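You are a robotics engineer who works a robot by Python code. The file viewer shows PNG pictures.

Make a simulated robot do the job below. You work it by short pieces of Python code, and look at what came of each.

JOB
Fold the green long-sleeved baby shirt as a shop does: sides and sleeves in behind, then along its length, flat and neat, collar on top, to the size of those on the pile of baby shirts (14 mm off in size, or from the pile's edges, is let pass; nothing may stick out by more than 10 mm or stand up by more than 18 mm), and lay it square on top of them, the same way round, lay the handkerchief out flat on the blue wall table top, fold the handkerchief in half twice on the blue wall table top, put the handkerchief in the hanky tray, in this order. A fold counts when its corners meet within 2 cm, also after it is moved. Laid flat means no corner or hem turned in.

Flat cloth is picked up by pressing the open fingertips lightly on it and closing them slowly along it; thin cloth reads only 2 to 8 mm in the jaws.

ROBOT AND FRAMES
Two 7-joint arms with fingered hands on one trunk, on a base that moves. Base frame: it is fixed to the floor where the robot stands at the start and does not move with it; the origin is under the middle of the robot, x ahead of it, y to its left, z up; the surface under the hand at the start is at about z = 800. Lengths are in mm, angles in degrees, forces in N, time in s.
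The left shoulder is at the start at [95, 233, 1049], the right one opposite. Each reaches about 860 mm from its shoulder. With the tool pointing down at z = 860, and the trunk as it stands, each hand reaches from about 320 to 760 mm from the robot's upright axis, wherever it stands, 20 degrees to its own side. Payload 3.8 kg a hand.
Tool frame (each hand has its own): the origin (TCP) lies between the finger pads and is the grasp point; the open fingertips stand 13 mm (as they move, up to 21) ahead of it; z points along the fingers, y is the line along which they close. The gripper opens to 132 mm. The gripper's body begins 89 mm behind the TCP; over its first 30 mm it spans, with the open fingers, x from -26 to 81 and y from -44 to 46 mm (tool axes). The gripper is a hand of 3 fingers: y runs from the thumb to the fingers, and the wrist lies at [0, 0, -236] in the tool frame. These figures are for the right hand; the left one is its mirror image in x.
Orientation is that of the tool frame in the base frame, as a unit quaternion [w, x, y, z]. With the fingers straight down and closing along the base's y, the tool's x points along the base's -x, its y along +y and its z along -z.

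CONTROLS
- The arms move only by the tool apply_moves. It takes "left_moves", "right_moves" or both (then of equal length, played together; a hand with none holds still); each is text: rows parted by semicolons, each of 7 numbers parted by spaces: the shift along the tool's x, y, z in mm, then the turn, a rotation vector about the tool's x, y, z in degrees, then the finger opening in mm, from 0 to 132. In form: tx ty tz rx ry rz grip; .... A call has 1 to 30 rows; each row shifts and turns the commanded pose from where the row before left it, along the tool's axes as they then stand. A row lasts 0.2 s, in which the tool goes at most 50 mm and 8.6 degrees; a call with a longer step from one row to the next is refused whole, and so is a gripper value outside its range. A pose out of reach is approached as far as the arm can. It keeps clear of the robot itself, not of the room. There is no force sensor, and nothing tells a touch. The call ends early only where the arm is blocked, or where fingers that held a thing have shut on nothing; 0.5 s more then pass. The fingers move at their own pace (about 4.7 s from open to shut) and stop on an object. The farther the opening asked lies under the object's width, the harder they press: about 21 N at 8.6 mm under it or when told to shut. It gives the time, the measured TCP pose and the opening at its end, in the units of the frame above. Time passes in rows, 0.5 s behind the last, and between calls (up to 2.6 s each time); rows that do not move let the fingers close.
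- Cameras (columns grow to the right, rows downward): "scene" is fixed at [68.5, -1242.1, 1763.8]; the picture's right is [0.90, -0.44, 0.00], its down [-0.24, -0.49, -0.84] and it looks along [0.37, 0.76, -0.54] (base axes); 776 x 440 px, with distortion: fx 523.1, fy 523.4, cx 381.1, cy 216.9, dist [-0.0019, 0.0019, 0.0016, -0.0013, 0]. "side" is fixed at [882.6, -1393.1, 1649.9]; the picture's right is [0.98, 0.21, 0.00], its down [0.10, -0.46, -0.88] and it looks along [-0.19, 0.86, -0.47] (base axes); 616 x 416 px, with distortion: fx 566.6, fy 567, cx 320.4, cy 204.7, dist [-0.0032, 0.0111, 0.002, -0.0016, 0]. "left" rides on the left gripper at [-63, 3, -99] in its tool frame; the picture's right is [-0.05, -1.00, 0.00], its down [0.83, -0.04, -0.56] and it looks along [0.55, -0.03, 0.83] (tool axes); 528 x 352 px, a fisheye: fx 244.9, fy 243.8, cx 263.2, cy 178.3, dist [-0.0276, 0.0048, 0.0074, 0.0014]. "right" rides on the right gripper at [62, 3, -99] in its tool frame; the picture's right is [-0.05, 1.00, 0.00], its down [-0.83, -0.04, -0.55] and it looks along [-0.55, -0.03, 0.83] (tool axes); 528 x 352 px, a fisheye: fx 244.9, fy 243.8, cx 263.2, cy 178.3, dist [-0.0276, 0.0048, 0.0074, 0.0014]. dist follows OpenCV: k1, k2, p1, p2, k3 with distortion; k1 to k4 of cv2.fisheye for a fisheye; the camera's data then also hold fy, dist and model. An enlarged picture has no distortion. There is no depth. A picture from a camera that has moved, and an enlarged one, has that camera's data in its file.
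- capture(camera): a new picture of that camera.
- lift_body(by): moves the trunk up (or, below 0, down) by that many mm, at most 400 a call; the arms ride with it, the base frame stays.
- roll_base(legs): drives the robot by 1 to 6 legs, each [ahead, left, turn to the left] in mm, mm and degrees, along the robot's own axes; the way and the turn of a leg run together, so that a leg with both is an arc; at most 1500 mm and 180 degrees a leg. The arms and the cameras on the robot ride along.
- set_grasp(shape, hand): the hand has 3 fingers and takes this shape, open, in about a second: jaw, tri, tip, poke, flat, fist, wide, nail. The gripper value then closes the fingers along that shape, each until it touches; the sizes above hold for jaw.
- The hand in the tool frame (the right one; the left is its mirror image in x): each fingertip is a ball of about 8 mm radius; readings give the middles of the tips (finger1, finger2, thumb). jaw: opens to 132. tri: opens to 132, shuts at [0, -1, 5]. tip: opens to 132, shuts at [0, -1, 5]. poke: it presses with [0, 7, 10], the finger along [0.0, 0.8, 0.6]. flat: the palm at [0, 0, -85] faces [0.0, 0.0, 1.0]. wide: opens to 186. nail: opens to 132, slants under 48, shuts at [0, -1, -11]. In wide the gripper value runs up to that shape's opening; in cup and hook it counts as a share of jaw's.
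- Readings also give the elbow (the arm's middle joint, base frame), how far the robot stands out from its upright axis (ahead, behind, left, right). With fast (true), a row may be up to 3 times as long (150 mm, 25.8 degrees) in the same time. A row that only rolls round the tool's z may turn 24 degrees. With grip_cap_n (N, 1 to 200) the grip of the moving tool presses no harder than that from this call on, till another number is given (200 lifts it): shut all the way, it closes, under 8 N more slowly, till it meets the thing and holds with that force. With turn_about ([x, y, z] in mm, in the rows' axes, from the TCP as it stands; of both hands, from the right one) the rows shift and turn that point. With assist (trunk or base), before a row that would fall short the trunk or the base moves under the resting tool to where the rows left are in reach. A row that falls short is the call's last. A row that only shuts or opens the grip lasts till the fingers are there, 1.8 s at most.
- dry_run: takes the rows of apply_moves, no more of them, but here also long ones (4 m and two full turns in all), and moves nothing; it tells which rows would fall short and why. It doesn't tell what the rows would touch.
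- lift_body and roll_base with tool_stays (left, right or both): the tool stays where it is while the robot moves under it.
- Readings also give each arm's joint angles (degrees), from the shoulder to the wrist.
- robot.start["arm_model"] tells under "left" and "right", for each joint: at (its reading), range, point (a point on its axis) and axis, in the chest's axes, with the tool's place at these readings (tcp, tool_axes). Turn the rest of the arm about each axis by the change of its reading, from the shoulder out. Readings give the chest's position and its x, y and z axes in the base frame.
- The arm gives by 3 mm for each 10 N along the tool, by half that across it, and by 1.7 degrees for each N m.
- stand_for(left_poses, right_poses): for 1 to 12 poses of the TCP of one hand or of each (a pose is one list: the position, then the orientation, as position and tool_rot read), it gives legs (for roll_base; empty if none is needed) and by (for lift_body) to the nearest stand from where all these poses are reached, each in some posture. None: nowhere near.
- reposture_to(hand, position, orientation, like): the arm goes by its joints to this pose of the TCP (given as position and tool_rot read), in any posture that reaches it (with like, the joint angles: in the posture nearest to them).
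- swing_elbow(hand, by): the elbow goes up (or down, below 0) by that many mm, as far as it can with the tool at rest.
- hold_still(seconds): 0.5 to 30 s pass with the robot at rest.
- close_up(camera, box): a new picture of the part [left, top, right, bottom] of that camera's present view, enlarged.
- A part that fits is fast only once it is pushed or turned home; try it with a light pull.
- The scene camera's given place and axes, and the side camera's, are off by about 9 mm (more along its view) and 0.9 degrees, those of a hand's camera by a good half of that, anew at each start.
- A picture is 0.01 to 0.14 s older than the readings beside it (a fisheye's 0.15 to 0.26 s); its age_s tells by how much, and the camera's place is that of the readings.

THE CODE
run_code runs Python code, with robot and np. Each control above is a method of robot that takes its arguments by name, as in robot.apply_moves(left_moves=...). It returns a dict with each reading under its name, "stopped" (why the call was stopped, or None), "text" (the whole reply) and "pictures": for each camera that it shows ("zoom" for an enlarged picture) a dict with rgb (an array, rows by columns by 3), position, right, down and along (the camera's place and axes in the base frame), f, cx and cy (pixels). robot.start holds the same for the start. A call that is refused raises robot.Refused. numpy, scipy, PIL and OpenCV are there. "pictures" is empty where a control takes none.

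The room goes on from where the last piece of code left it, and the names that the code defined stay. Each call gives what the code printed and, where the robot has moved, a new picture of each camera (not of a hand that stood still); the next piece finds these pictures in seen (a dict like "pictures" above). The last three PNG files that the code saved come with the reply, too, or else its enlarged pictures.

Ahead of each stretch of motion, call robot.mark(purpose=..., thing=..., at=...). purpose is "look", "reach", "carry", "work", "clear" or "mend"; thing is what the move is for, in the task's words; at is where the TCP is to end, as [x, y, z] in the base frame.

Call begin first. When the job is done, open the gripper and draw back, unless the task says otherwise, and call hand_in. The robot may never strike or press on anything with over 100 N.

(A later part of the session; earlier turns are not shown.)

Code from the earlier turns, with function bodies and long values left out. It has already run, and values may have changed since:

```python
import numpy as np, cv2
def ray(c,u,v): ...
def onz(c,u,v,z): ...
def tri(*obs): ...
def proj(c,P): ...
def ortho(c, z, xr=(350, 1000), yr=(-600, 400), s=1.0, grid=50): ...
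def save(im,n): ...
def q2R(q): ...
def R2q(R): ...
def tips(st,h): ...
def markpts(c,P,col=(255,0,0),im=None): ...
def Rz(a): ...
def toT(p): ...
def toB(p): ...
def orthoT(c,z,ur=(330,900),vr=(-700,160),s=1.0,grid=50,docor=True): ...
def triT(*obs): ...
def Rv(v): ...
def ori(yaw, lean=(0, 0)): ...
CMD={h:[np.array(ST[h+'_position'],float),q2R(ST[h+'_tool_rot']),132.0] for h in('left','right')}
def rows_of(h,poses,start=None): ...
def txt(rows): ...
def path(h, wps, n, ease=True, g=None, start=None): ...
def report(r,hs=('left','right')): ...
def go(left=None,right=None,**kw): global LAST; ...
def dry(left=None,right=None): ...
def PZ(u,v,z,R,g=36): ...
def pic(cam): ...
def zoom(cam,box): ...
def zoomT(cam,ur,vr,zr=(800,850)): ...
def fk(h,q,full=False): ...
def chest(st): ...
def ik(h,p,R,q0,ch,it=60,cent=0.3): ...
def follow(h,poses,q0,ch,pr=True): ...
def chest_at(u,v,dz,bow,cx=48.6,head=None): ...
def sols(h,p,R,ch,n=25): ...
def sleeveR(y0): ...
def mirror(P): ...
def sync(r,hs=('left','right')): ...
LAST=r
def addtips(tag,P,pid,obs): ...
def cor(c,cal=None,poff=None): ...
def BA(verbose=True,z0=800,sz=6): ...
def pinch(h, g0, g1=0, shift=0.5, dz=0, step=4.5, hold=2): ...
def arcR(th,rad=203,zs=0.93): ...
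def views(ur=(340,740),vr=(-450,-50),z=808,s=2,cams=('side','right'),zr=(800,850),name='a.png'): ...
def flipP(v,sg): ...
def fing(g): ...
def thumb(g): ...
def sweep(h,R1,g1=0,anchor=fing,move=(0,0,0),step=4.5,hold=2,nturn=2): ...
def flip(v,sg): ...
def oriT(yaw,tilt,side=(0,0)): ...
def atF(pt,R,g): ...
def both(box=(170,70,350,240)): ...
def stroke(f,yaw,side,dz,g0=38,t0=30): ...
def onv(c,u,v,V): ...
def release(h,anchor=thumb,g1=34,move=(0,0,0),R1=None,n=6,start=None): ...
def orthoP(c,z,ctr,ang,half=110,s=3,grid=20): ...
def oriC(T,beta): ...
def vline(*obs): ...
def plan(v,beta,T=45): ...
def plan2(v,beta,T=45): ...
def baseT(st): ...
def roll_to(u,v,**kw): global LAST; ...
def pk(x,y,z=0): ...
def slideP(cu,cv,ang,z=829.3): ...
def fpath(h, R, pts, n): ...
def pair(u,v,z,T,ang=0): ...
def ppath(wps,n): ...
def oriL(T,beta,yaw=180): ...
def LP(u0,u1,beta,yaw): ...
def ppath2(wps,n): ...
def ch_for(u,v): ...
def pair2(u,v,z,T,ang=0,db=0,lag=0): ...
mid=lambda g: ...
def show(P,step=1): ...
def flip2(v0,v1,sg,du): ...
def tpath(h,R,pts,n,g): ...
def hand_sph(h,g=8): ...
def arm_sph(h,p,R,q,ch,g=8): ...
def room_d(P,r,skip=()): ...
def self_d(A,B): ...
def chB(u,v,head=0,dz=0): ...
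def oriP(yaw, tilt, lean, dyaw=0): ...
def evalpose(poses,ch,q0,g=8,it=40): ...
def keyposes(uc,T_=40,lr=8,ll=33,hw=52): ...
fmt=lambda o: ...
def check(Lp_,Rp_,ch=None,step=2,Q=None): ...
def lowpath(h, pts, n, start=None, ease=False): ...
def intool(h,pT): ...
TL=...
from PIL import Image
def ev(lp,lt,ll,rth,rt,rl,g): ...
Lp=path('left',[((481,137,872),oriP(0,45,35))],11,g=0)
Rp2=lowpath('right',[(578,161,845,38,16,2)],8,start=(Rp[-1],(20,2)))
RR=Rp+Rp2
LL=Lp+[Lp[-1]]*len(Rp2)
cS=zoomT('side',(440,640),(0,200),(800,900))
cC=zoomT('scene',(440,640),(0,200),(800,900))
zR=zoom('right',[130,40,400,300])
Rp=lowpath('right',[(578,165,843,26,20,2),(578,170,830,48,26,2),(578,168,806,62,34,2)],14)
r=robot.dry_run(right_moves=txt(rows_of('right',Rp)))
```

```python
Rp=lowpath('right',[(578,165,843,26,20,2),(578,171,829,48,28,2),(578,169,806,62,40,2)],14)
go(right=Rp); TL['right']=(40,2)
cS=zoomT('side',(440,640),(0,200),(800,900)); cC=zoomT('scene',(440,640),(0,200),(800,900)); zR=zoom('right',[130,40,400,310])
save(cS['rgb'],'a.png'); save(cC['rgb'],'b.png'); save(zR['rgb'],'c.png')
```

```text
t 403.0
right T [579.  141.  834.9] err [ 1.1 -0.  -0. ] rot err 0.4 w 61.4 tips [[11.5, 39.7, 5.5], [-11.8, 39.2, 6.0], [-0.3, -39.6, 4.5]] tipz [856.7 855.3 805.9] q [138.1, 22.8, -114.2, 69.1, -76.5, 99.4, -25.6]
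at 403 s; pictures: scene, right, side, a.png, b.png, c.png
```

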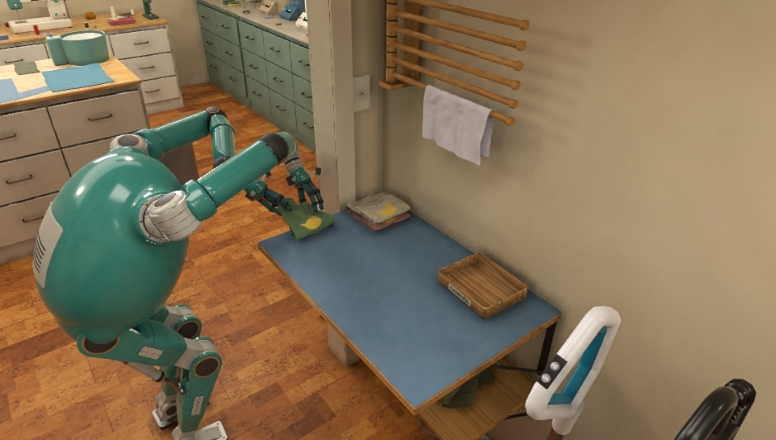

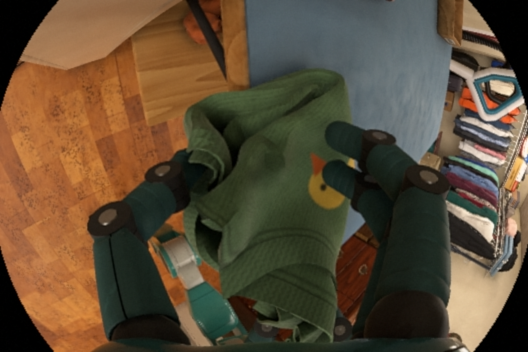

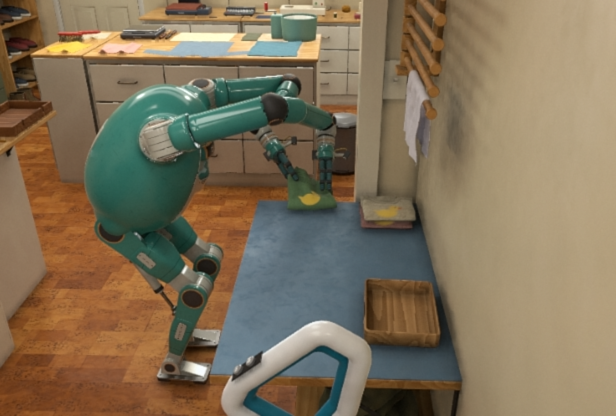

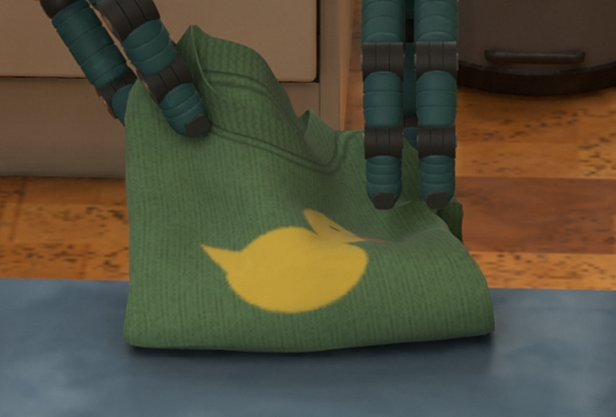

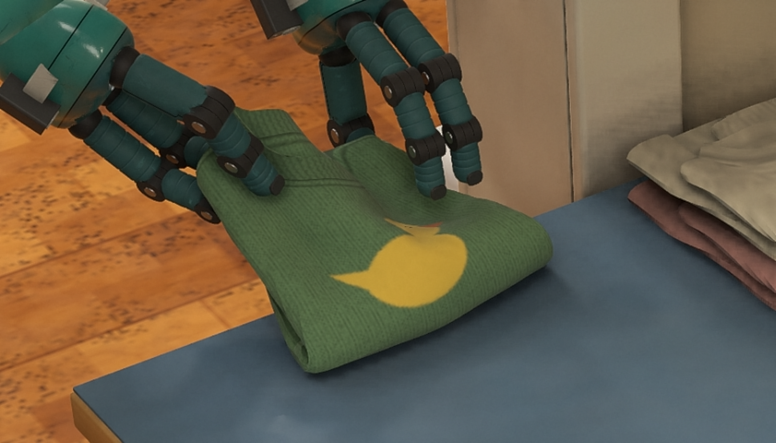

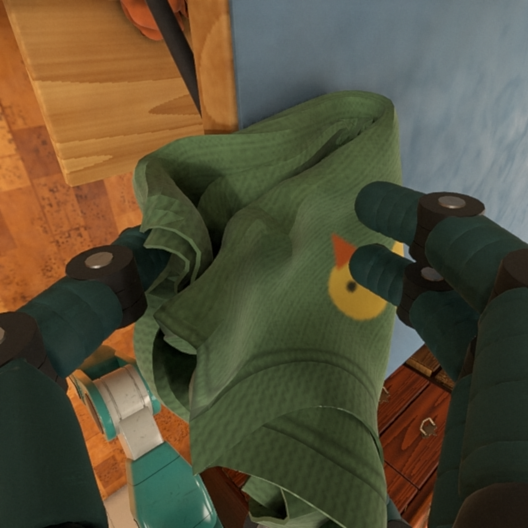

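```python
cL=pic('left'); save(np.array(Image.fromarray(cL['rgb']).resize((1056,704),Image.BICUBIC)),'a.png')
zL=zoom('left',[120,0,340,160]); save(zL['rgb'],'b.png')
print(proj(cor(zL),tips(LAST,'right')).round(), proj(cor(zR),tips(LAST,'right')).round())
for x,y in [(340,92),(390,105),(137,168),(145,230),(157,315),(193,475)]:
    print((x,y),[toT(onz(cor(zR),x,y,z)).round().tolist() for z in (810,830,850)])
```

```text
[[395. 213.]
 [391. 274.]
 [178. 218.]] [[382. 206.]
 [371. 266.]
 [143. 251.]]
(340, 92) [[617.0, 73.0, 810.0], [621.0, 98.0, 830.0], [625.0, 123.0, 850.0]]
(390, 105) [[607.0, 35.0, 810.0], [613.0, 67.0, 830.0], [619.0, 99.0, 850.0]]
(137, 168) [[607.0, 165.0, 810.0], [613.0, 173.0, 830.0], [619.0, 181.0, 850.0]]
(145, 230) [[588.0, 168.0, 810.0], [597.0, 175.0, 830.0], [606.0, 182.0, 850.0]]
(157, 315) [[555.0, 171.0, 810.0], [570.0, 177.0, 830.0], [586.0, 184.0, 850.0]]
(193, 475) [[452.0, 174.0, 810.0], [487.0, 180.0, 830.0], [521.0, 186.0, 850.0]]
at 406 s; pictures: a.png, b.png
```

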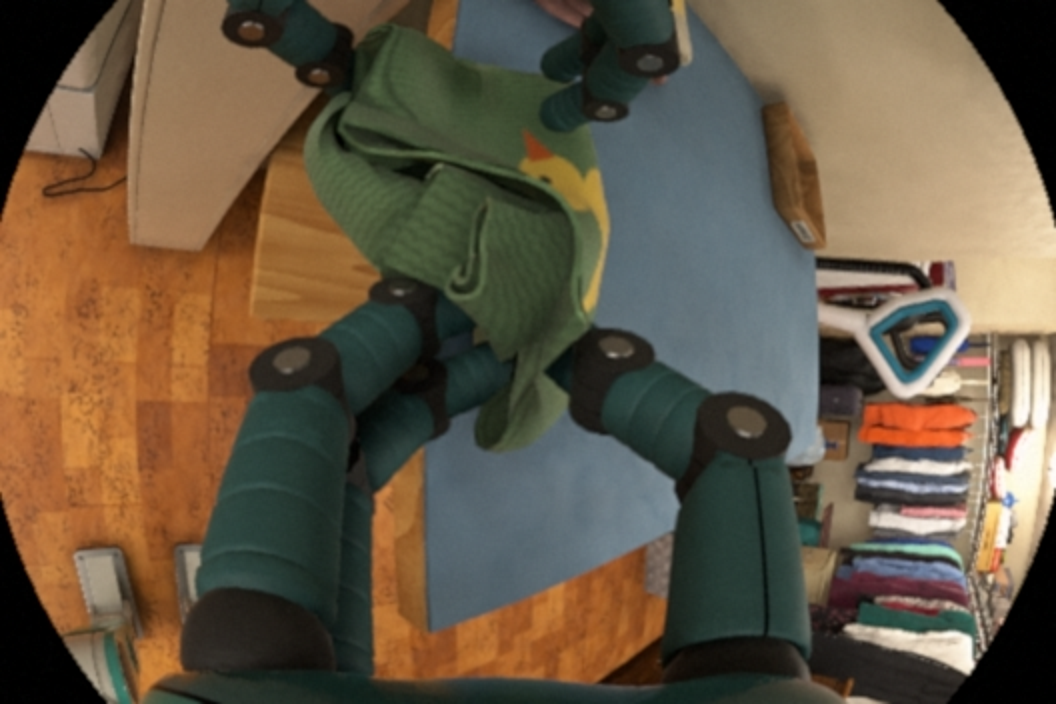

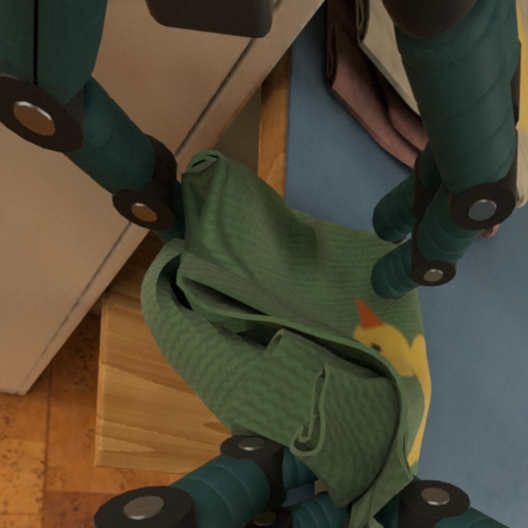

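```python
Rp=lowpath('right',[(578,184,797,74,42,2),(578,186,780,88,44,2)],8)
for p,R,g in Rp[::2]+[Rp[-1]]: print(toT(p+R@fing(max(g,8))).round(),toT(p+R@thumb(max(g,8))).round())
check([tuple(CMD['left'])],Rp,step=4)
Rp2=lowpath('right',[(578,152,782,86,46,2),(578,148,800,76,48,2)],8,start=(Rp[-1],(44,2)))
check([tuple(CMD['left'])],Rp2,step=4)
r=robot.dry_run(right_moves=txt(rows_of('right',Rp+Rp2))); print(r['text'][:200])
```

```text
[578. 111. 857.] [578. 175. 804.]
[578. 116. 858.] [578. 183. 799.]
[578. 114. 857.] [578. 185. 793.]
[578. 111. 854.] [578. 186. 785.]
[578. 110. 853.] [578. 186. 780.]
3 {'left': (0.0, 11, 'table', 46), 'right': (0.0, 15, 'casing', 19), 'self': 34} [114, 47, -82, 133, -149, 67, 52] [138, 19, -115, 66, -76, 100, -26]
7 {'left': (0.0, 11, 'table', 47), 'right': (0.0, 14, 'casing', 19), 'self': 23} [113, 47, -80, 133, -149, 68, 51] [137, 17, -117, 64, -76, 101, -26]
7 {'left': (0.0, 11, 'table', 47), 'right': (0.0, 14, 'casing', 19), 'self': 23} [111, 47, -79, 133, -148, 69, 50] [137, 17, -117, 64, -76, 101, -26]
3 {'left': (0.0, 11, 'table', 47), 'right': (0.0, 14, 'casing', 19), 'self': 21} [114, 47, -82, 133, -149, 67, 52] [137, 22, -117, 69, -78, 101, -25]
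7 {'left': (0.0, 11, 'table', 46), 'right': (0.0, 13, 'casing', 19), 'self': 28} [113, 47, -80, 133, -149, 68, 51] [138, 21, -119, 69, -77, 102, -26]
7 {'left': (0.0, 11, 'table', 46), 'right': (0.0, 13, 'casing', 19), 'self': 28} [111, 47, -79, 133, -148, 69, 50] [139, 21, -119, 69, -77, 102, -26]
every row is in reach
right fingertips at the last pose, as now bent (base frame): [[564.0, 197.0, 863.0], [541.0, 192.0, 862.0], [542.0, 247.0, 805.0]]
at 409 s; pictures: scene, side
```

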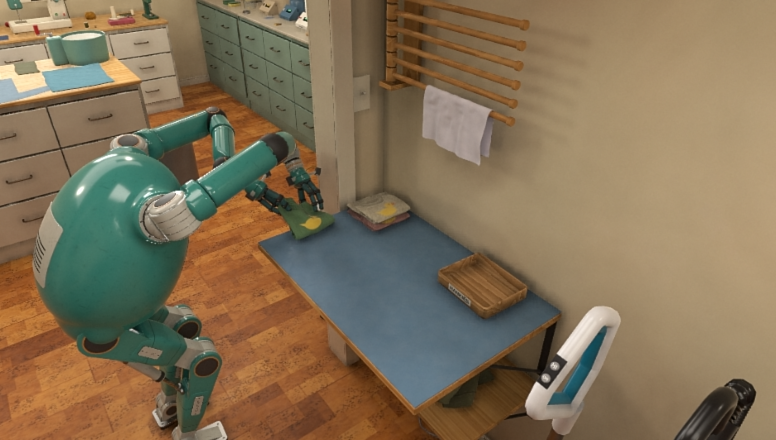

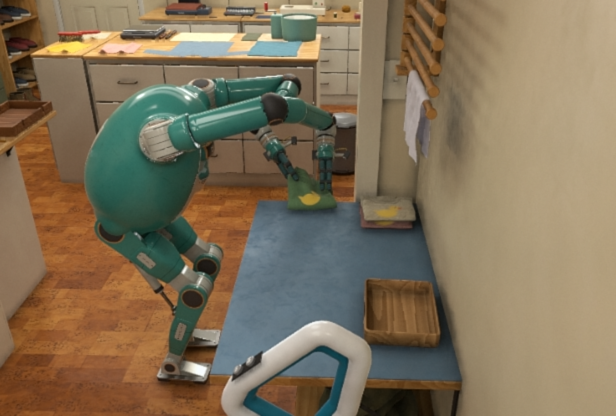

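```python
go(right=Rp); TL['right']=(44,2)
cS=zoomT('side',(440,640),(0,200),(800,900)); zL=zoom('left',[70,0,340,200]); zR=zoom('right',[110,40,400,330])
save(cS['rgb'],'a.png'); save(zL['rgb'],'b.png'); save(zR['rgb'],'c.png')
```

```text
t 413.3
right T [578.6 150.5 819.4] err [ 0.8 -0.2 -0.4] rot err 0.4 w 86.4 tips [[12.2, 52.2, 5.2], [-11.3, 51.7, 6.0], [-0.3, -53.3, 4.6]] tipz [852.  850.5 779.3] q [136.0, 17.8, -115.4, 63.8, -77.3, 101.3, -26.2]
at 413 s; pictures: scene, right, side, a.png, b.png, c.png
```

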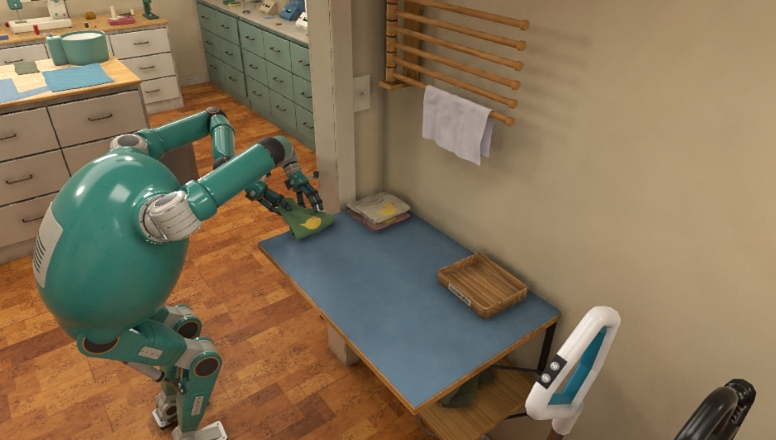

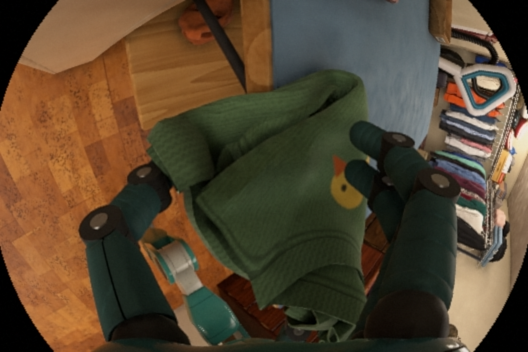

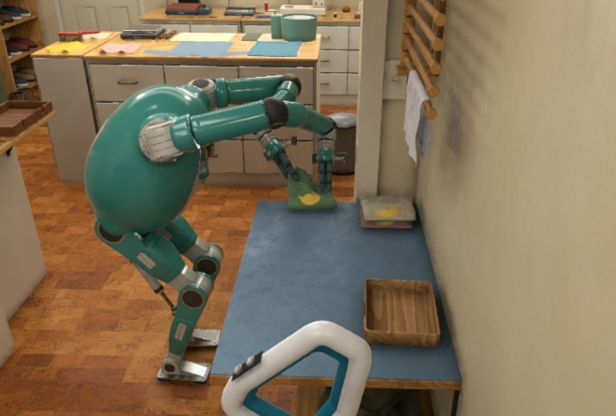

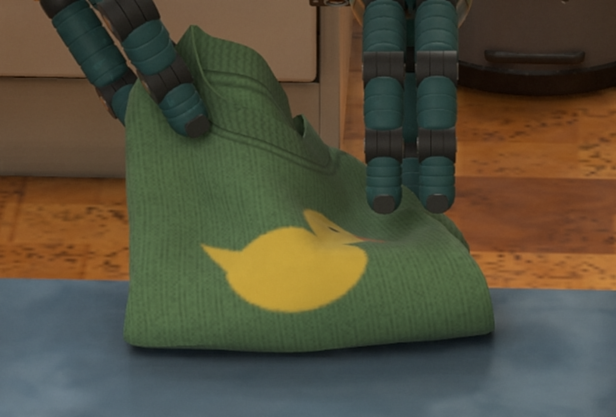

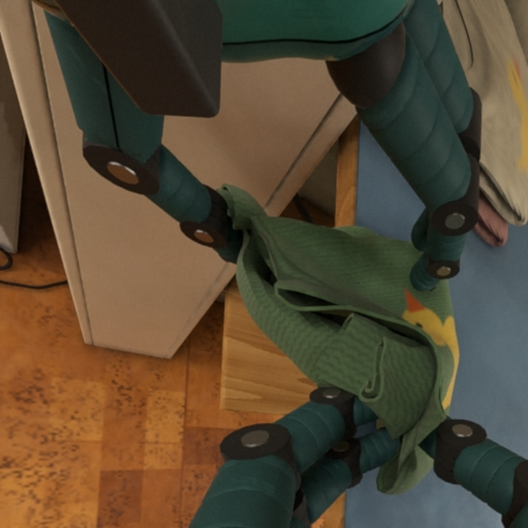

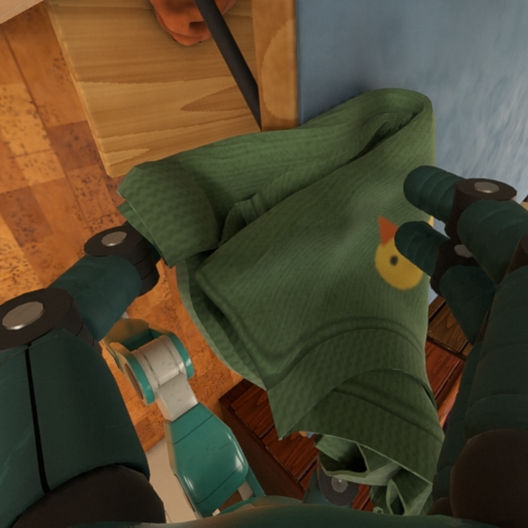

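```python
zL2=zoom('left',[160,70,260,160]); zR2=zoom('right',[160,110,300,290])
save(zL2['rgb'],'a.png'); save(zR2['rgb'],'b.png'); print(zL2['rgb'].shape,zR2['rgb'].shape)
print('collar tip',triT((zR,282,437),(zL,278,287)),triT((zR,282,437),(cS,301,116)))
print('shoulder',triT((zR,197,275),(zL,250,230)))
print('hem corner',triT((zR,120,190),(zL,222,187)))
print(proj(cor(zL2),tips(LAST,'right')).round(), proj(cor(zR2),tips(LAST,'right')).round())
```

```text
(528, 528, 3) (528, 528, 3)
collar tip (array([527.1, 186.5, 853. ]), [1.0, 1.0]) (array([527.6, 187.1, 851.9]), [1.0, 1.0])
shoulder (array([570.5, 183.4, 809.2]), [0.7, 0.7])
hem corner (array([599.5, 191.7, 786.5]), [1.7, 1.7])
[[ 605. -188.]
 [ 594.  -21.]
 [-152. -156.]] [[644.  75.]
 [618. 179.]
 [103. 159.]]
at 414 s; pictures: a.png, b.png
```

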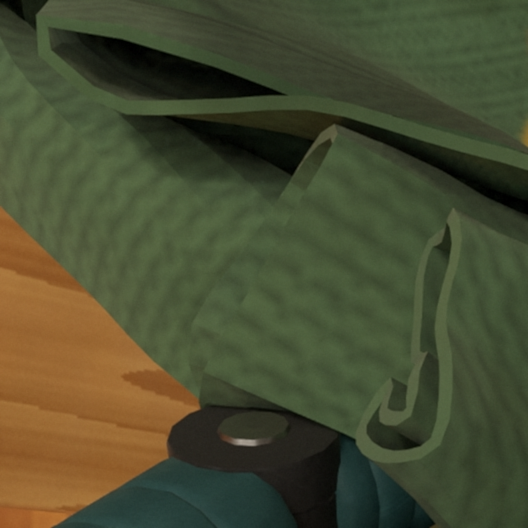

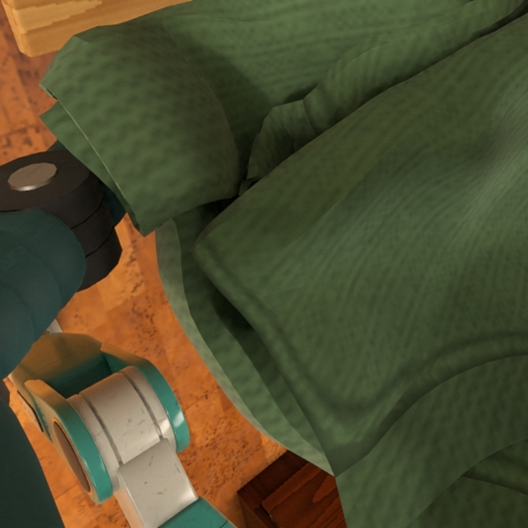

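```python
zL2=zoomT('left',(520,610),(150,200),(780,850)); zR2=zoomT('right',(530,610),(130,200),(790,840))
save(zL2['rgb'],'a.png'); save(zR2['rgb'],'b.png')
for p in [(527,187,852),(570,183,809),(599.5,191.7,786.5)]:
    print(p,proj(cor(zL2),toB([p])).round(),proj(cor(zR2),toB([p])).round())
print(proj(cor(zL2),tips(LAST,'right')).round(), proj(cor(zR2),tips(LAST,'right')).round())
```

```text
(527, 187, 852) [[312. 366.]] [[354. 498.]]
(570, 183, 809) [[264. 253.]] [[230. 255.]]
(599.5, 191.7, 786.5) [[201. 159.]] [[116. 124.]]
[[620. 251.]
 [614. 340.]
 [215. 269.]] [[573. 121.]
 [553. 202.]
 [154. 186.]]
at 414 s; pictures: a.png, b.png
```

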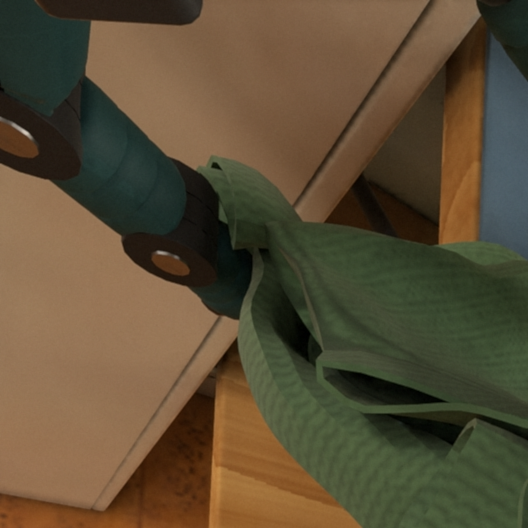

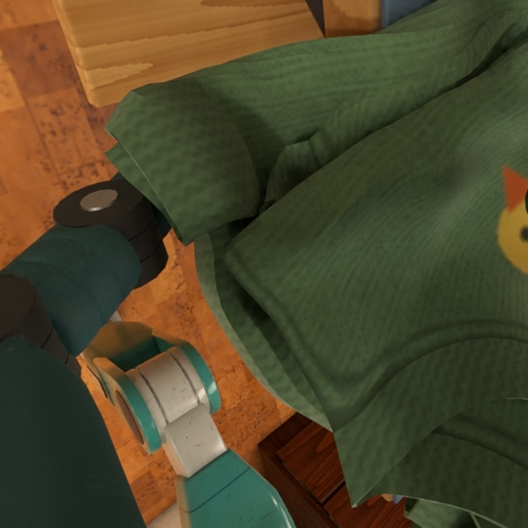

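```python
ch=chest(LAST); Q0={'left':[116.6, 47.3, -84.3, 133.4, -149.2, 66.4, 54.4],'right':LAST['right_joint angles']}
for rth,g in [((558,180,778),88),((556,152,790),80),((560,150,812),62)]:
  for rt,rl in [(44,2),(44,-3),(44,-7),(36,-3),(36,-7)]:
    print(rth,rt,rl,fmt(ev((481,137,872),45,35,rth,rt,rl,g)))
```

```text
(558, 180, 778) 44 2 {'left': (0.0, 11, 'table', 47), 'right': (0.0, 15, 'casing', 39), 'self': 17}
(558, 180, 778) 44 -3 {'left': (0.0, 11, 'table', 47), 'right': (0.0, 13, 'casing', 29), 'self': 22}
(558, 180, 778) 44 -7 {'left': (0.0, 11, 'table', 47), 'right': (0.0, 11, 'casing', 22), 'self': 24}
(558, 180, 778) 36 -3 {'left': (0.0, 11, 'table', 47), 'right': (0.0, 18, 'table', 29), 'self': 31}
(558, 180, 778) 36 -7 {'left': (0.0, 11, 'table', 47), 'right': (0.0, 16, 'casing', 22), 'self': 38}
(556, 152, 790) 44 2 {'left': (0.0, 11, 'table', 46), 'right': (0.0, 16, 'table', 26), 'self': 14}
(556, 152, 790) 44 -3 {'left': (0.0, 11, 'table', 46), 'right': (0.0, 14, 'table', 26), 'self': 27}
(556, 152, 790) 44 -7 {'left': (0.0, 11, 'table', 46), 'right': (0.0, 12, 'casing', 24), 'self': 34}
(556, 152, 790) 36 -3 {'left': (0.0, 11, 'table', 46), 'right': (0.0, 18, 'table', 26), 'self': 28}
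(556, 152, 790) 36 -7 {'left': (0.0, 11, 'table', 46), 'right': (0.0, 16, 'casing', 24), 'self': 40}
(560, 150, 812) 44 2 {'left': (0.0, 11, 'table', 45), 'right': (0.0, 15, 'table', 26), 'self': 19}
(560, 150, 812) 44 -3 {'left': (0.0, 11, 'table', 45), 'right': (0.0, 13, 'table', 26), 'self': 33}
(560, 150, 812) 44 -7 {'left': (0.0, 11, 'table', 45), 'right': (0.0, 11, 'casing', 20), 'self': 43}
(560, 150, 812) 36 -3 {'left': (0.0, 11, 'table', 45), 'right': (0.0, 17, 'table', 26), 'self': 34}
(560, 150, 812) 36 -7 {'left': (0.0, 11, 'table', 45), 'right': (0.0, 15, 'casing', 20), 'self': 44}
at 414 s; pictures: none, as the robot has not moved
```

```python
Rp=lowpath('right',[(564,181,776,98,44,-2),(556,158,778,100,44,-4)],7)
for p,R,g in Rp[::2]+[Rp[-1]]: print(toT(p+R@fing(max(g,8))).round(),toT(p+R@thumb(max(g,8))).round())
check([tuple(CMD['left'])],Rp,step=2,Q=Q0)
r=robot.dry_run(right_moves=txt(rows_of('right',Rp))); print(r['text'][:100])
if 'every row' in r['text']:
    go(right=Rp); TL['right']=(44,-4)
    cS=zoomT('side',(440,640),(0,200),(800,900)); zL=zoomT('left',(500,610),(110,200),(780,860)); zR=zoomT('right',(510,620),(100,200),(780,850))
    save(cS['rgb'],'a.png'); save(zL['rgb'],'b.png'); save(zR['rgb'],'c.png')
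    print(proj(cor(zL),tips(LAST,'right')).round(), proj(cor(zR),tips(LAST,'right')).round())
```

```text
[573. 106. 853.] [573. 186. 778.]
[566.  99. 855.] [566. 182. 776.]
[560.  90. 857.] [560. 174. 776.]
[556.  73. 859.] [556. 158. 778.]
[556.  73. 859.] [556. 158. 778.]
1 {'left': (0.0, 11, 'table', 49), 'right': (0.0, 13, 'casing', 23), 'self': 23} [114, 47, -82, 133, -149, 67, 52] [136, 18, -117, 64, -75, 102, -26]
3 {'left': (0.0, 11, 'table', 49), 'right': (0.0, 13, 'casing', 26), 'self': 24} [113, 47, -80, 133, -149, 68, 51] [137, 19, -117, 65, -73, 102, -26]
5 {'left': (0.0, 11, 'table', 49), 'right': (0.0, 13, 'casing', 29), 'self': 25} [111, 47, -79, 133, -148, 69, 50] [137, 21, -118, 68, -72, 102, -25]
6 {'left': (0.0, 11, 'table', 50), 'right': (0.0, 14, 'casing', 30), 'self': 26} [110, 46, -78, 133, -148, 70, 49] [137, 23, -118, 70, -72, 101, -25]
every row is in reach
right fingertips at the last pose, as now bent (base frame): [[545.0, 180.0, 8
t 415.3
right T [557.  118.3 821.8] err [ 0.7 -0.2 -0.2] rot err 0.3 w 100.3 tips [[11.6, 57.4, 6.0], [-11.5, 55.8, 5.9], [0.1, -58.3, 3.5]] tipz [856.7 856.9 778.8] q [135.8, 23.4, -115.1, 69.6, -74.2, 103.2, -24.4]
[[580. 333.]
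 [575. 391.]
 [266. 340.]] [[324. 241.]
 [317. 261.]
 [207. 258.]]
at 415 s; pictures: scene, right, side, a.png, b.png, c.png
```

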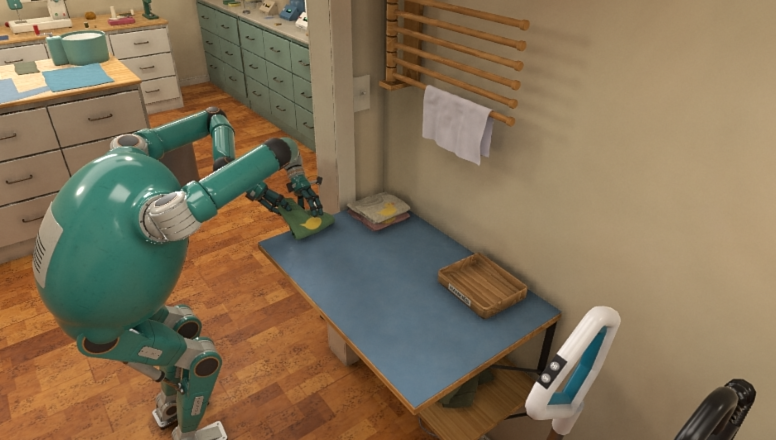

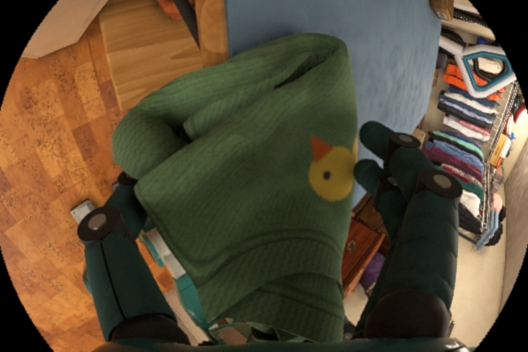

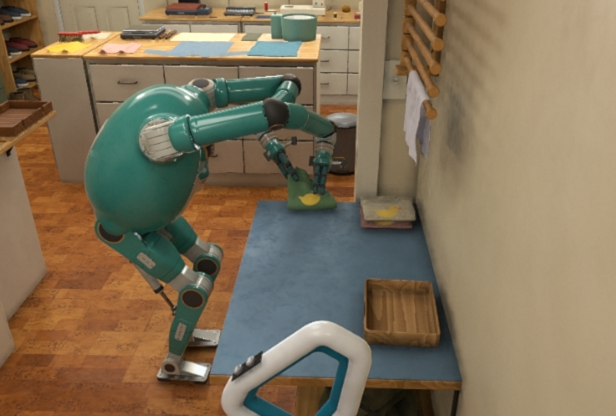

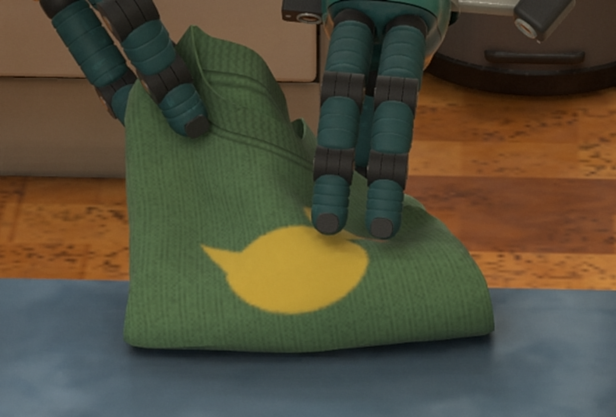

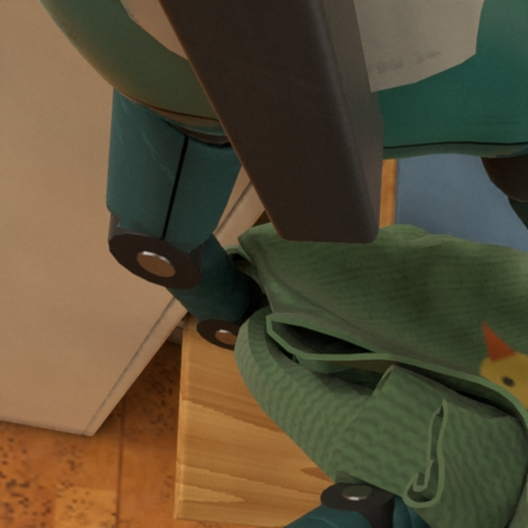

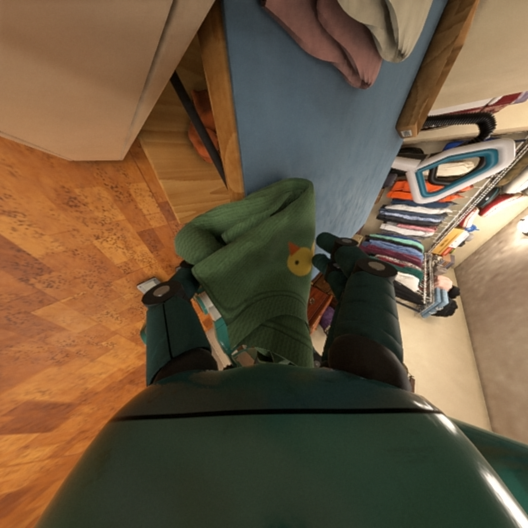

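```python
zR=zoom('right',[70,70,260,300]); zL=zoom('left',[95,50,200,150]); 
cC=zoomT('scene',(520,640),(100,200),(760,860))
save(zR['rgb'],'a.png'); save(zL['rgb'],'b.png'); save(cC['rgb'],'c.png')
print(proj(cor(zL),tips(LAST,'right')).round(), proj(cor(zR),tips(LAST,'right')).round())
```

```text
[[888. 223.]
 [880. 315.]
 [387. 234.]] [[676. 173.]
 [656. 236.]
 [315. 226.]]
at 418 s; pictures: a.png, b.png, c.png
```

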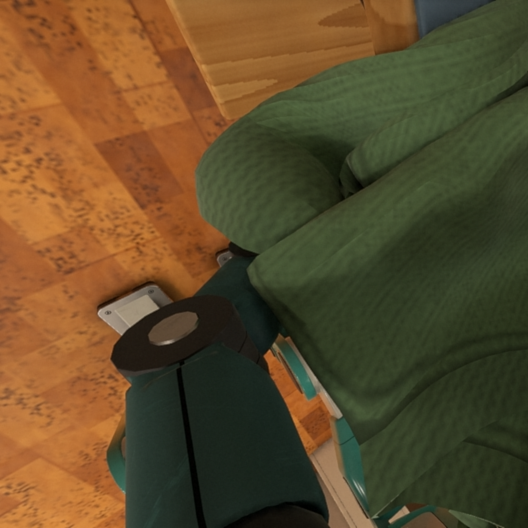

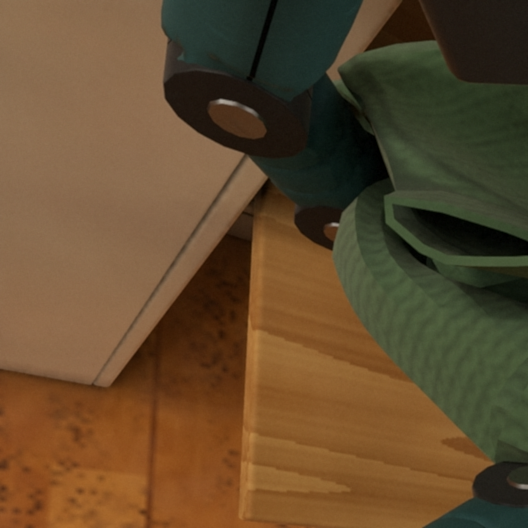

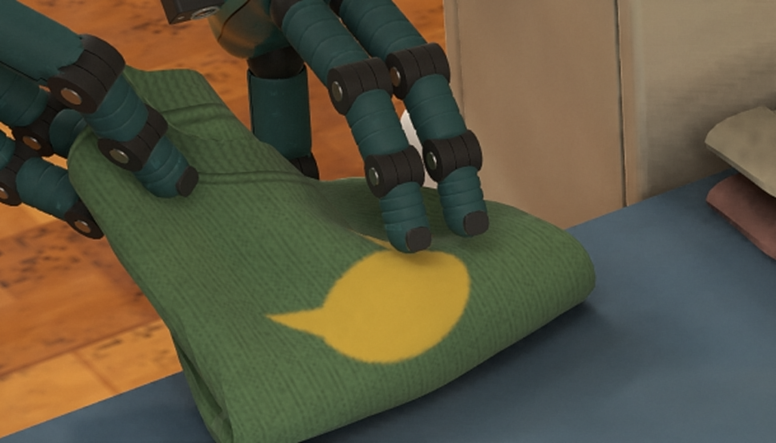

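```python
Lp=path('left',[((483,133,893),oriP(0,40,37))],8,g=0)
Rp=lowpath('right',[(558,168,768,112,46,-4),(556,170,754,128,48,-5)],8)
for p,R,g in Rp[::2]+[Rp[-1]]: print(toT(p+R@fing(max(g,8))).round(),toT(p+R@thumb(max(g,8))).round())
Q0={'left':[116.6, 47.3, -84.3, 133.4, -149.2, 66.4, 54.4],'right':LAST['right_joint angles']}
check(Lp,Rp,step=2,Q=Q0)
Rp2=lowpath('right',[(552,148,756,128,48,-5),(552,146,810,80,46,-5)],12,start=(Rp[-1],(48,-5)))
check([Lp[-1]],Rp2,step=3,Q=Q0)
r=robot.dry_run(left_moves=txt(rows_of('left',Lp+[Lp[-1]]*12)),right_moves=txt(rows_of('right',Rp+Rp2))); print(r['text'][:100])
```

```text
[557.  75. 859.] [557. 162. 775.]
[558.  78. 860.] [558. 167. 769.]
[558.  76. 861.] [558. 169. 763.]
[557.  74. 861.] [557. 170. 757.]
[556.  72. 861.] [556. 170. 754.]
1 {'left': (0.0, 11, 'table', 53), 'right': (0.0, 12, 'casing', 28), 'self': 20} [116, 47, -82, 133, -147, 68, 52] [136, 21, -118, 67, -72, 103, -25]
3 {'left': (0.0, 11, 'table', 57), 'right': (0.0, 12, 'casing', 28), 'self': 8} [117, 46, -81, 133, -145, 70, 51] [136, 19, -119, 66, -72, 103, -26]
5 {'left': (0.0, 12, 'table', 62), 'right': (0.0, 12, 'casing', 28), 'self': -2} [119, 45, -81, 132, -143, 72, 50] [136, 18, -120, 65, -72, 103, -26]
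7 {'left': (0.0, 12, 'table', 66), 'right': (0.0, 11, 'casing', 28), 'self': -7} [120, 45, -81, 132, -141, 73, 50] [136, 18, -120, 64, -71, 104, -26]
7 {'left': (0.0, 12, 'table', 66), 'right': (0.0, 11, 'casing', 28), 'self': -7} [120, 45, -81, 132, -141, 73, 50] [136, 18, -120, 64, -71, 104, -26]
2 {'left': (0.0, 12, 'table', 66), 'right': (0.0, 12, 'table', 24), 'self': -3} [122, 45, -83, 132, -141, 71, 52] [136, 22, -119, 70, -73, 103, -24]
5 {'left': (0.0, 12, 'table', 64), 'right': (0.0, 12, 'table', 21), 'self': 2} [122, 45, -82, 132, -141, 72, 51] [137, 22, -120, 70, -72, 103, -25]
8 {'left': (0.0, 12, 'table', 62), 'right': (0.0, 12, 'table', 20), 'self': 10} [121, 45, -82, 132, -141, 72, 51] [139, 23, -120, 70, -71, 103, -25]
11 {'left': (0.0, 12, 'table', 61), 'right': (0.0, 11, 'table', 21), 'self': 21} [121, 45, -82, 132, -141, 72, 51] [140, 23, -119, 70, -69, 104, -26]
11 {'left': (0.0, 12, 'table', 61), 'right': (0.0, 11, 'table', 21), 'self': 21} [121, 45, -82, 132, -141, 72, 51] [140, 22, -120, 70, -69, 104, -26]
every row is in reach
left fingertips at the last pose, as now bent (base frame): [[460.0, 231.0, 88
at 419 s; pictures: scene, side
```

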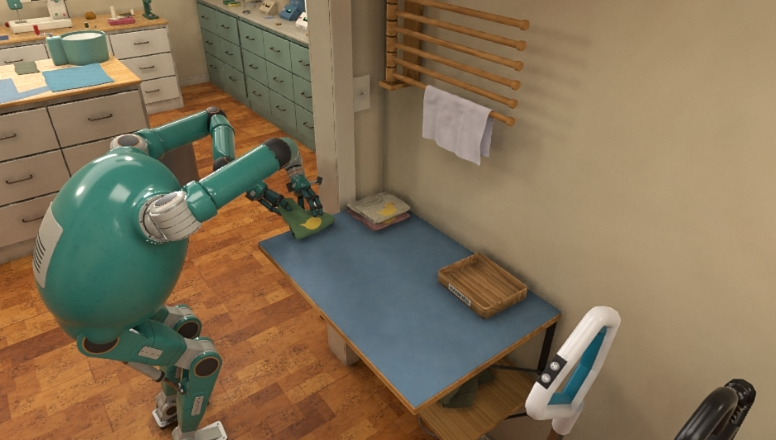

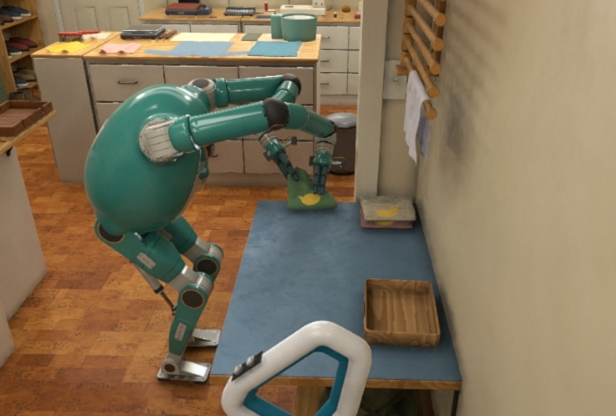

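```python
for lp,lt,ll in [((481,137,872),45,35),((481,137,872),55,33),((481,137,885),55,33),((481,137,872),30,40)]:
  for rt,rl in [(48,-5),(42,-5),(42,-9)]:
    print(lp,lt,ll,rt,rl,[fmt(ev(lp,lt,ll,rth,rt,rl,130)) for rth in [(558,170,756)]],fmt(ev(lp,lt,ll,(555,148,758),rt,rl,130))['self'])
```

```text
(481, 137, 872) 45 35 48 -5 [{'left': (0.0, 11, 'table', 57), 'right': (0.0, 11, 'casing', 26), 'self': 14}] 17
(481, 137, 872) 45 35 42 -5 [{'left': (0.0, 11, 'table', 57), 'right': (0.0, 15, 'casing', 26), 'self': 24}] 28
(481, 137, 872) 45 35 42 -9 [{'left': (0.0, 11, 'table', 57), 'right': (0.0, 13, 'casing', 19), 'self': 31}] 35
(481, 137, 872) 55 33 48 -5 [{'left': (0.0, 9, 'table', 45), 'right': (0.0, 11, 'casing', 26), 'self': 24}] 26
(481, 137, 872) 55 33 42 -5 [{'left': (0.0, 9, 'table', 45), 'right': (0.0, 15, 'casing', 26), 'self': 32}] 32
(481, 137, 872) 55 33 42 -9 [{'left': (0.0, 9, 'table', 45), 'right': (0.0, 13, 'casing', 19), 'self': 40}] 44
(481, 137, 885) 55 33 48 -5 [{'left': (0.0, 9, 'table', 48), 'right': (0.0, 11, 'casing', 26), 'self': 15}] 17
(481, 137, 885) 55 33 42 -5 [{'left': (0.0, 9, 'table', 48), 'right': (0.0, 15, 'casing', 26), 'self': 24}] 28
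(481, 137, 885) 55 33 42 -9 [{'left': (0.0, 9, 'table', 48), 'right': (0.0, 13, 'casing', 19), 'self': 31}] 38
(481, 137, 872) 30 40 48 -5 [{'left': (0.0, 15, 'table', 73), 'right': (0.0, 11, 'casing', 26), 'self': 8}] 10
(481, 137, 872) 30 40 42 -5 [{'left': (0.0, 15, 'table', 73), 'right': (0.0, 15, 'casing', 26), 'self': 16}] 21
(481, 137, 872) 30 40 42 -9 [{'left': (0.0, 15, 'table', 73), 'right': (0.0, 13, 'casing', 19), 'self': 21}] 26
at 419 s; pictures: none, as the robot has not moved
```

```python
Rp=lowpath('right',[(559,168,768,116,43,-6),(558,171,754,132,42,-7)],7)
r=robot.dry_run(right_moves=txt(rows_of('right',Rp))); print(r['text'][:100])
if 'every row' in r['text']:
    go(right=Rp); TL['right']=(42,-7)
    zR=zoom('right',[50,60,300,320]); zL=zoom('left',[95,50,230,170]); 
    save(zR['rgb'],'a.png'); save(zL['rgb'],'b.png')
    print(proj(cor(zL),tips(LAST,'right')).round(), proj(cor(zR),tips(LAST,'right')).round())
```

```text
every row is in reach
right fingertips at the last pose, as now bent (base frame): [[548.0, 175.0, 8
t 420.4
right T [559.9 117.8 806.8] err [ 1.4 -0.2 -0.5] rot err 0.5 w 130.1 tips [[11.8, 73.8, 5.7], [-12.2, 74.1, 4.6], [-0.5, -75.8, 3.7]] tipz [851.4 854.5 753. ] q [133.3, 22.7, -114.7, 65.6, -73.5, 103.2, -26.6]
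[[758. 215.]
 [760. 288.]
 [241. 215.]] [[648. 173.]
 [633. 226.]
 [280. 220.]]
at 420 s; pictures: scene, right, side, a.png, b.png
```

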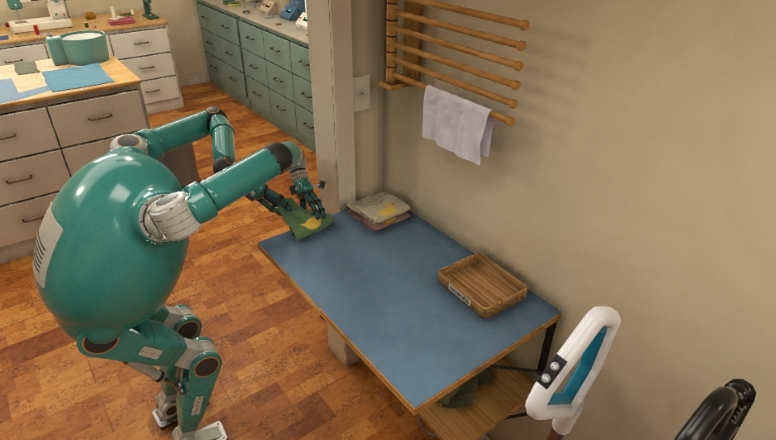

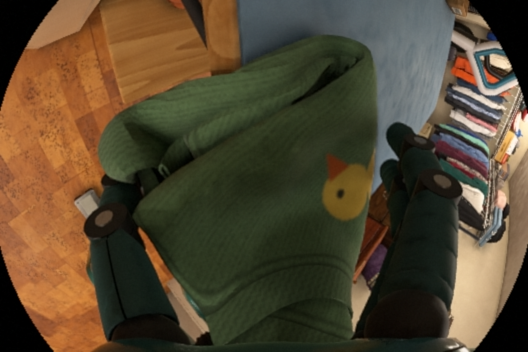

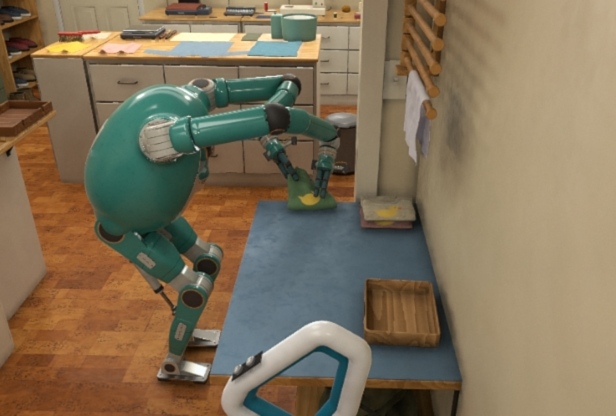

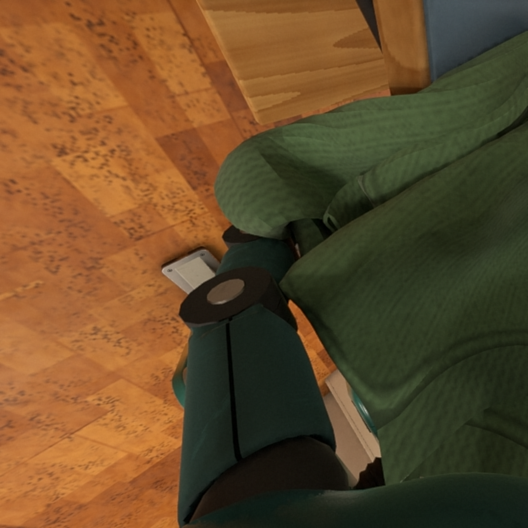

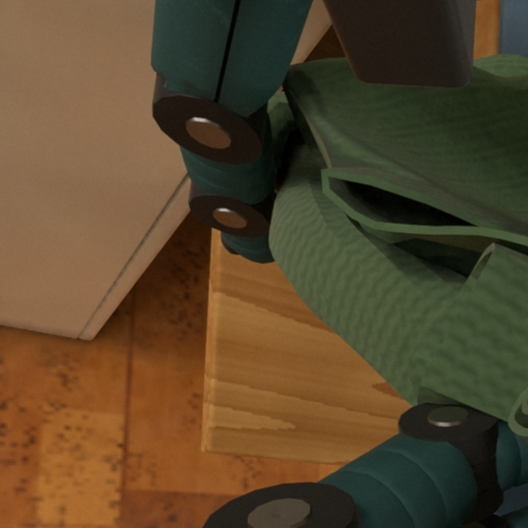

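```python
robot.mark(purpose='mend',thing='green baby shirt',at=[float(x) for x in toB([566,148,806])])
Rp=lowpath('right',[(564,202,756,132,41,-7)],5)
check([tuple(CMD['left'])],Rp,step=5,Q={'left':[116.6, 47.3, -84.3, 133.4, -149.2, 66.4, 54.4],'right':LAST['right_joint angles']})
r=robot.dry_run(right_moves=txt(rows_of('right',Rp))); print(r['text'][:100])
if 'every row' in r['text']:
    go(right=Rp); TL['right']=(41,-7)
    zR=zoom('right',[90,50,340,320]); zL=zoom('left',[80,40,230,180]); 
    save(zR['rgb'],'a.png'); save(zL['rgb'],'b.png')
    print(proj(cor(zL),tips(LAST,'right')).round(), proj(cor(zR),tips(LAST,'right')).round())
```

```text
4 {'left': (0.0, 11, 'table', 58), 'right': (0.0, 12, 'casing', 16), 'self': 24} [114, 47, -82, 133, -149, 67, 52] [134, 18, -116, 58, -70, 103, -29]
4 {'left': (0.0, 11, 'table', 58), 'right': (0.0, 12, 'casing', 16), 'self': 24} [113, 47, -80, 133, -149, 68, 51] [134, 17, -117, 58, -70, 103, -29]
every row is in reach
right fingertips at the last pose, as now bent (base frame): [[551.0, 193.0, 8
t 421.8
right T [565.2 148.6 808. ] err [ 0.7  0.4 -0.4] rot err 0.4 w 130.3 tips [[11.8, 73.8, 5.7], [-12.2, 74.1, 4.6], [-0.5, -75.8, 3.7]] tipz [851.4 854.6 755.2] q [132.6, 17.7, -113.3, 57.9, -73.0, 104.7, -28.7]
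[[671. 193.]
 [672. 259.]
 [172. 182.]] [[582. 181.]
 [565. 240.]
 [174. 233.]]
at 422 s; pictures: scene, right, side, a.png, b.png
```

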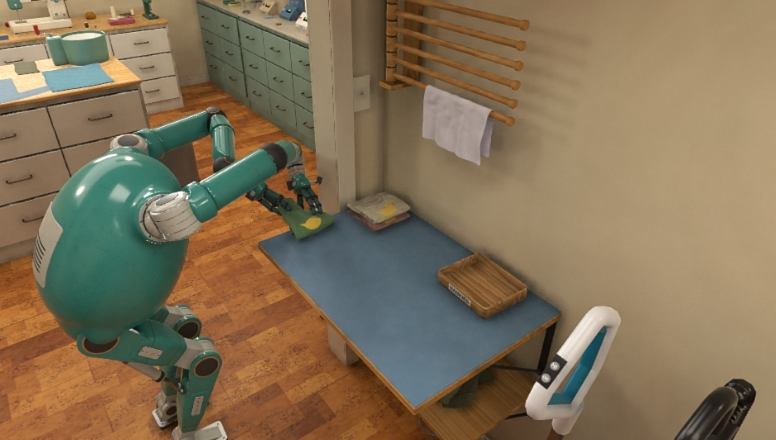

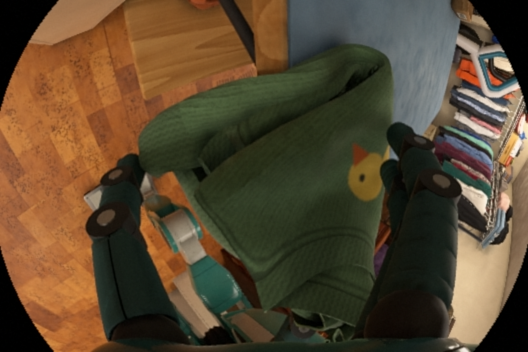

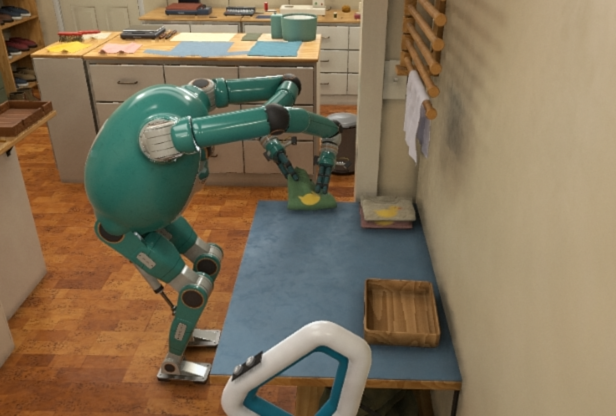

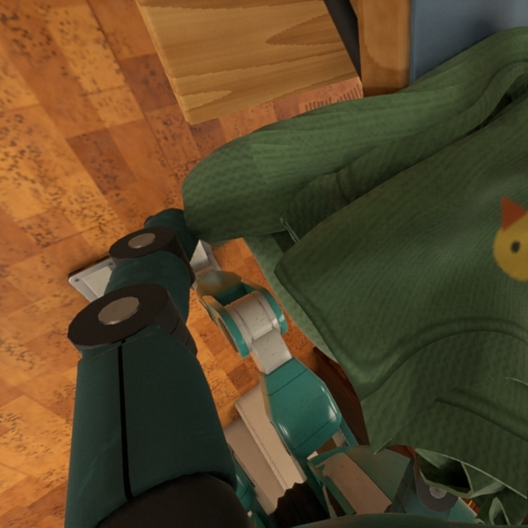

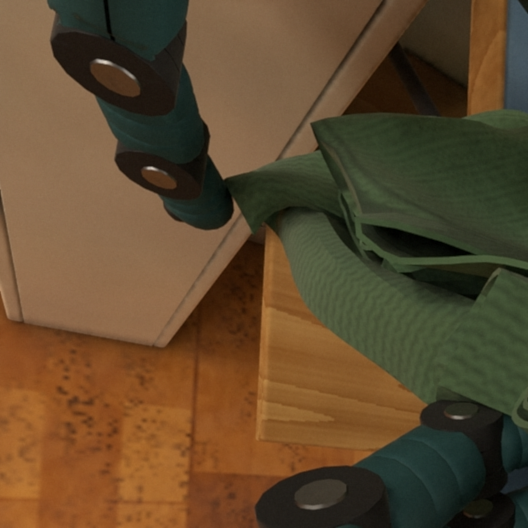

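```python
def ray_curve(cA,xy,cB,curve,zs=np.arange(740,900,0.5)):
    # point on the ray of xy in cA whose image in cB is nearest to the polyline
    C=np.array(curve,float); S=np.vstack([np.linspace(C[i],C[i+1],30) for i in range(len(C)-1)])
    P=np.array([onz(cor(cA),xy[0],xy[1],z) for z in zs]); uv=proj(cor(cB),P)
    d=np.linalg.norm(uv[:,None]-S[None],axis=2).min(1); k=d.argmin(); return toT(P[k]).round(),round(d[k],1),uv[k].round()
curveL=[(226,180),(240,205),(255,232),(268,226),(285,255),(300,290),(340,335),(400,385),(425,402)]
for xy in [(186,225),(215,243),(245,240),(262,270),(280,300),(310,335),(335,360)]:
    print(xy,ray_curve(zR,xy,zL,curveL))
print('shoulder',triT((zR,275,268),(zL,313,123)))
print('collar',triT((zR,375,452),(zL,353,222)))
import cv2
im=zL['rgb'].copy()
save(np.array(Image.fromarray(zoom('left',[120,70,260,190])['rgb']).resize((900,900),Image.BICUBIC)),'a.png')
```

```text
(186, 225) (array([567., 198., 758.]), np.float64(32.1), array([194., 177.]))
(215, 243) (array([563., 194., 771.]), np.float64(4.2), array([222., 180.]))
(245, 240) (array([555., 182., 766.]), np.float64(0.7), array([261., 228.]))
(262, 270) (array([550., 184., 782.]), np.float64(0.5), array([268., 227.]))
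(280, 300) (array([542., 185., 793.]), np.float64(0.4), array([276., 240.]))
(310, 335) (array([527., 181., 804.]), np.float64(1.0), array([300., 291.]))
(335, 360) (array([518., 178., 814.]), np.float64(1.3), array([326., 318.]))
shoulder (array([569.4, 184. , 806.2]), [2.6, 2.6])
collar (array([525.4, 188.5, 852.3]), [1.5, 1.5])
at 424 s; pictures: a.png
```

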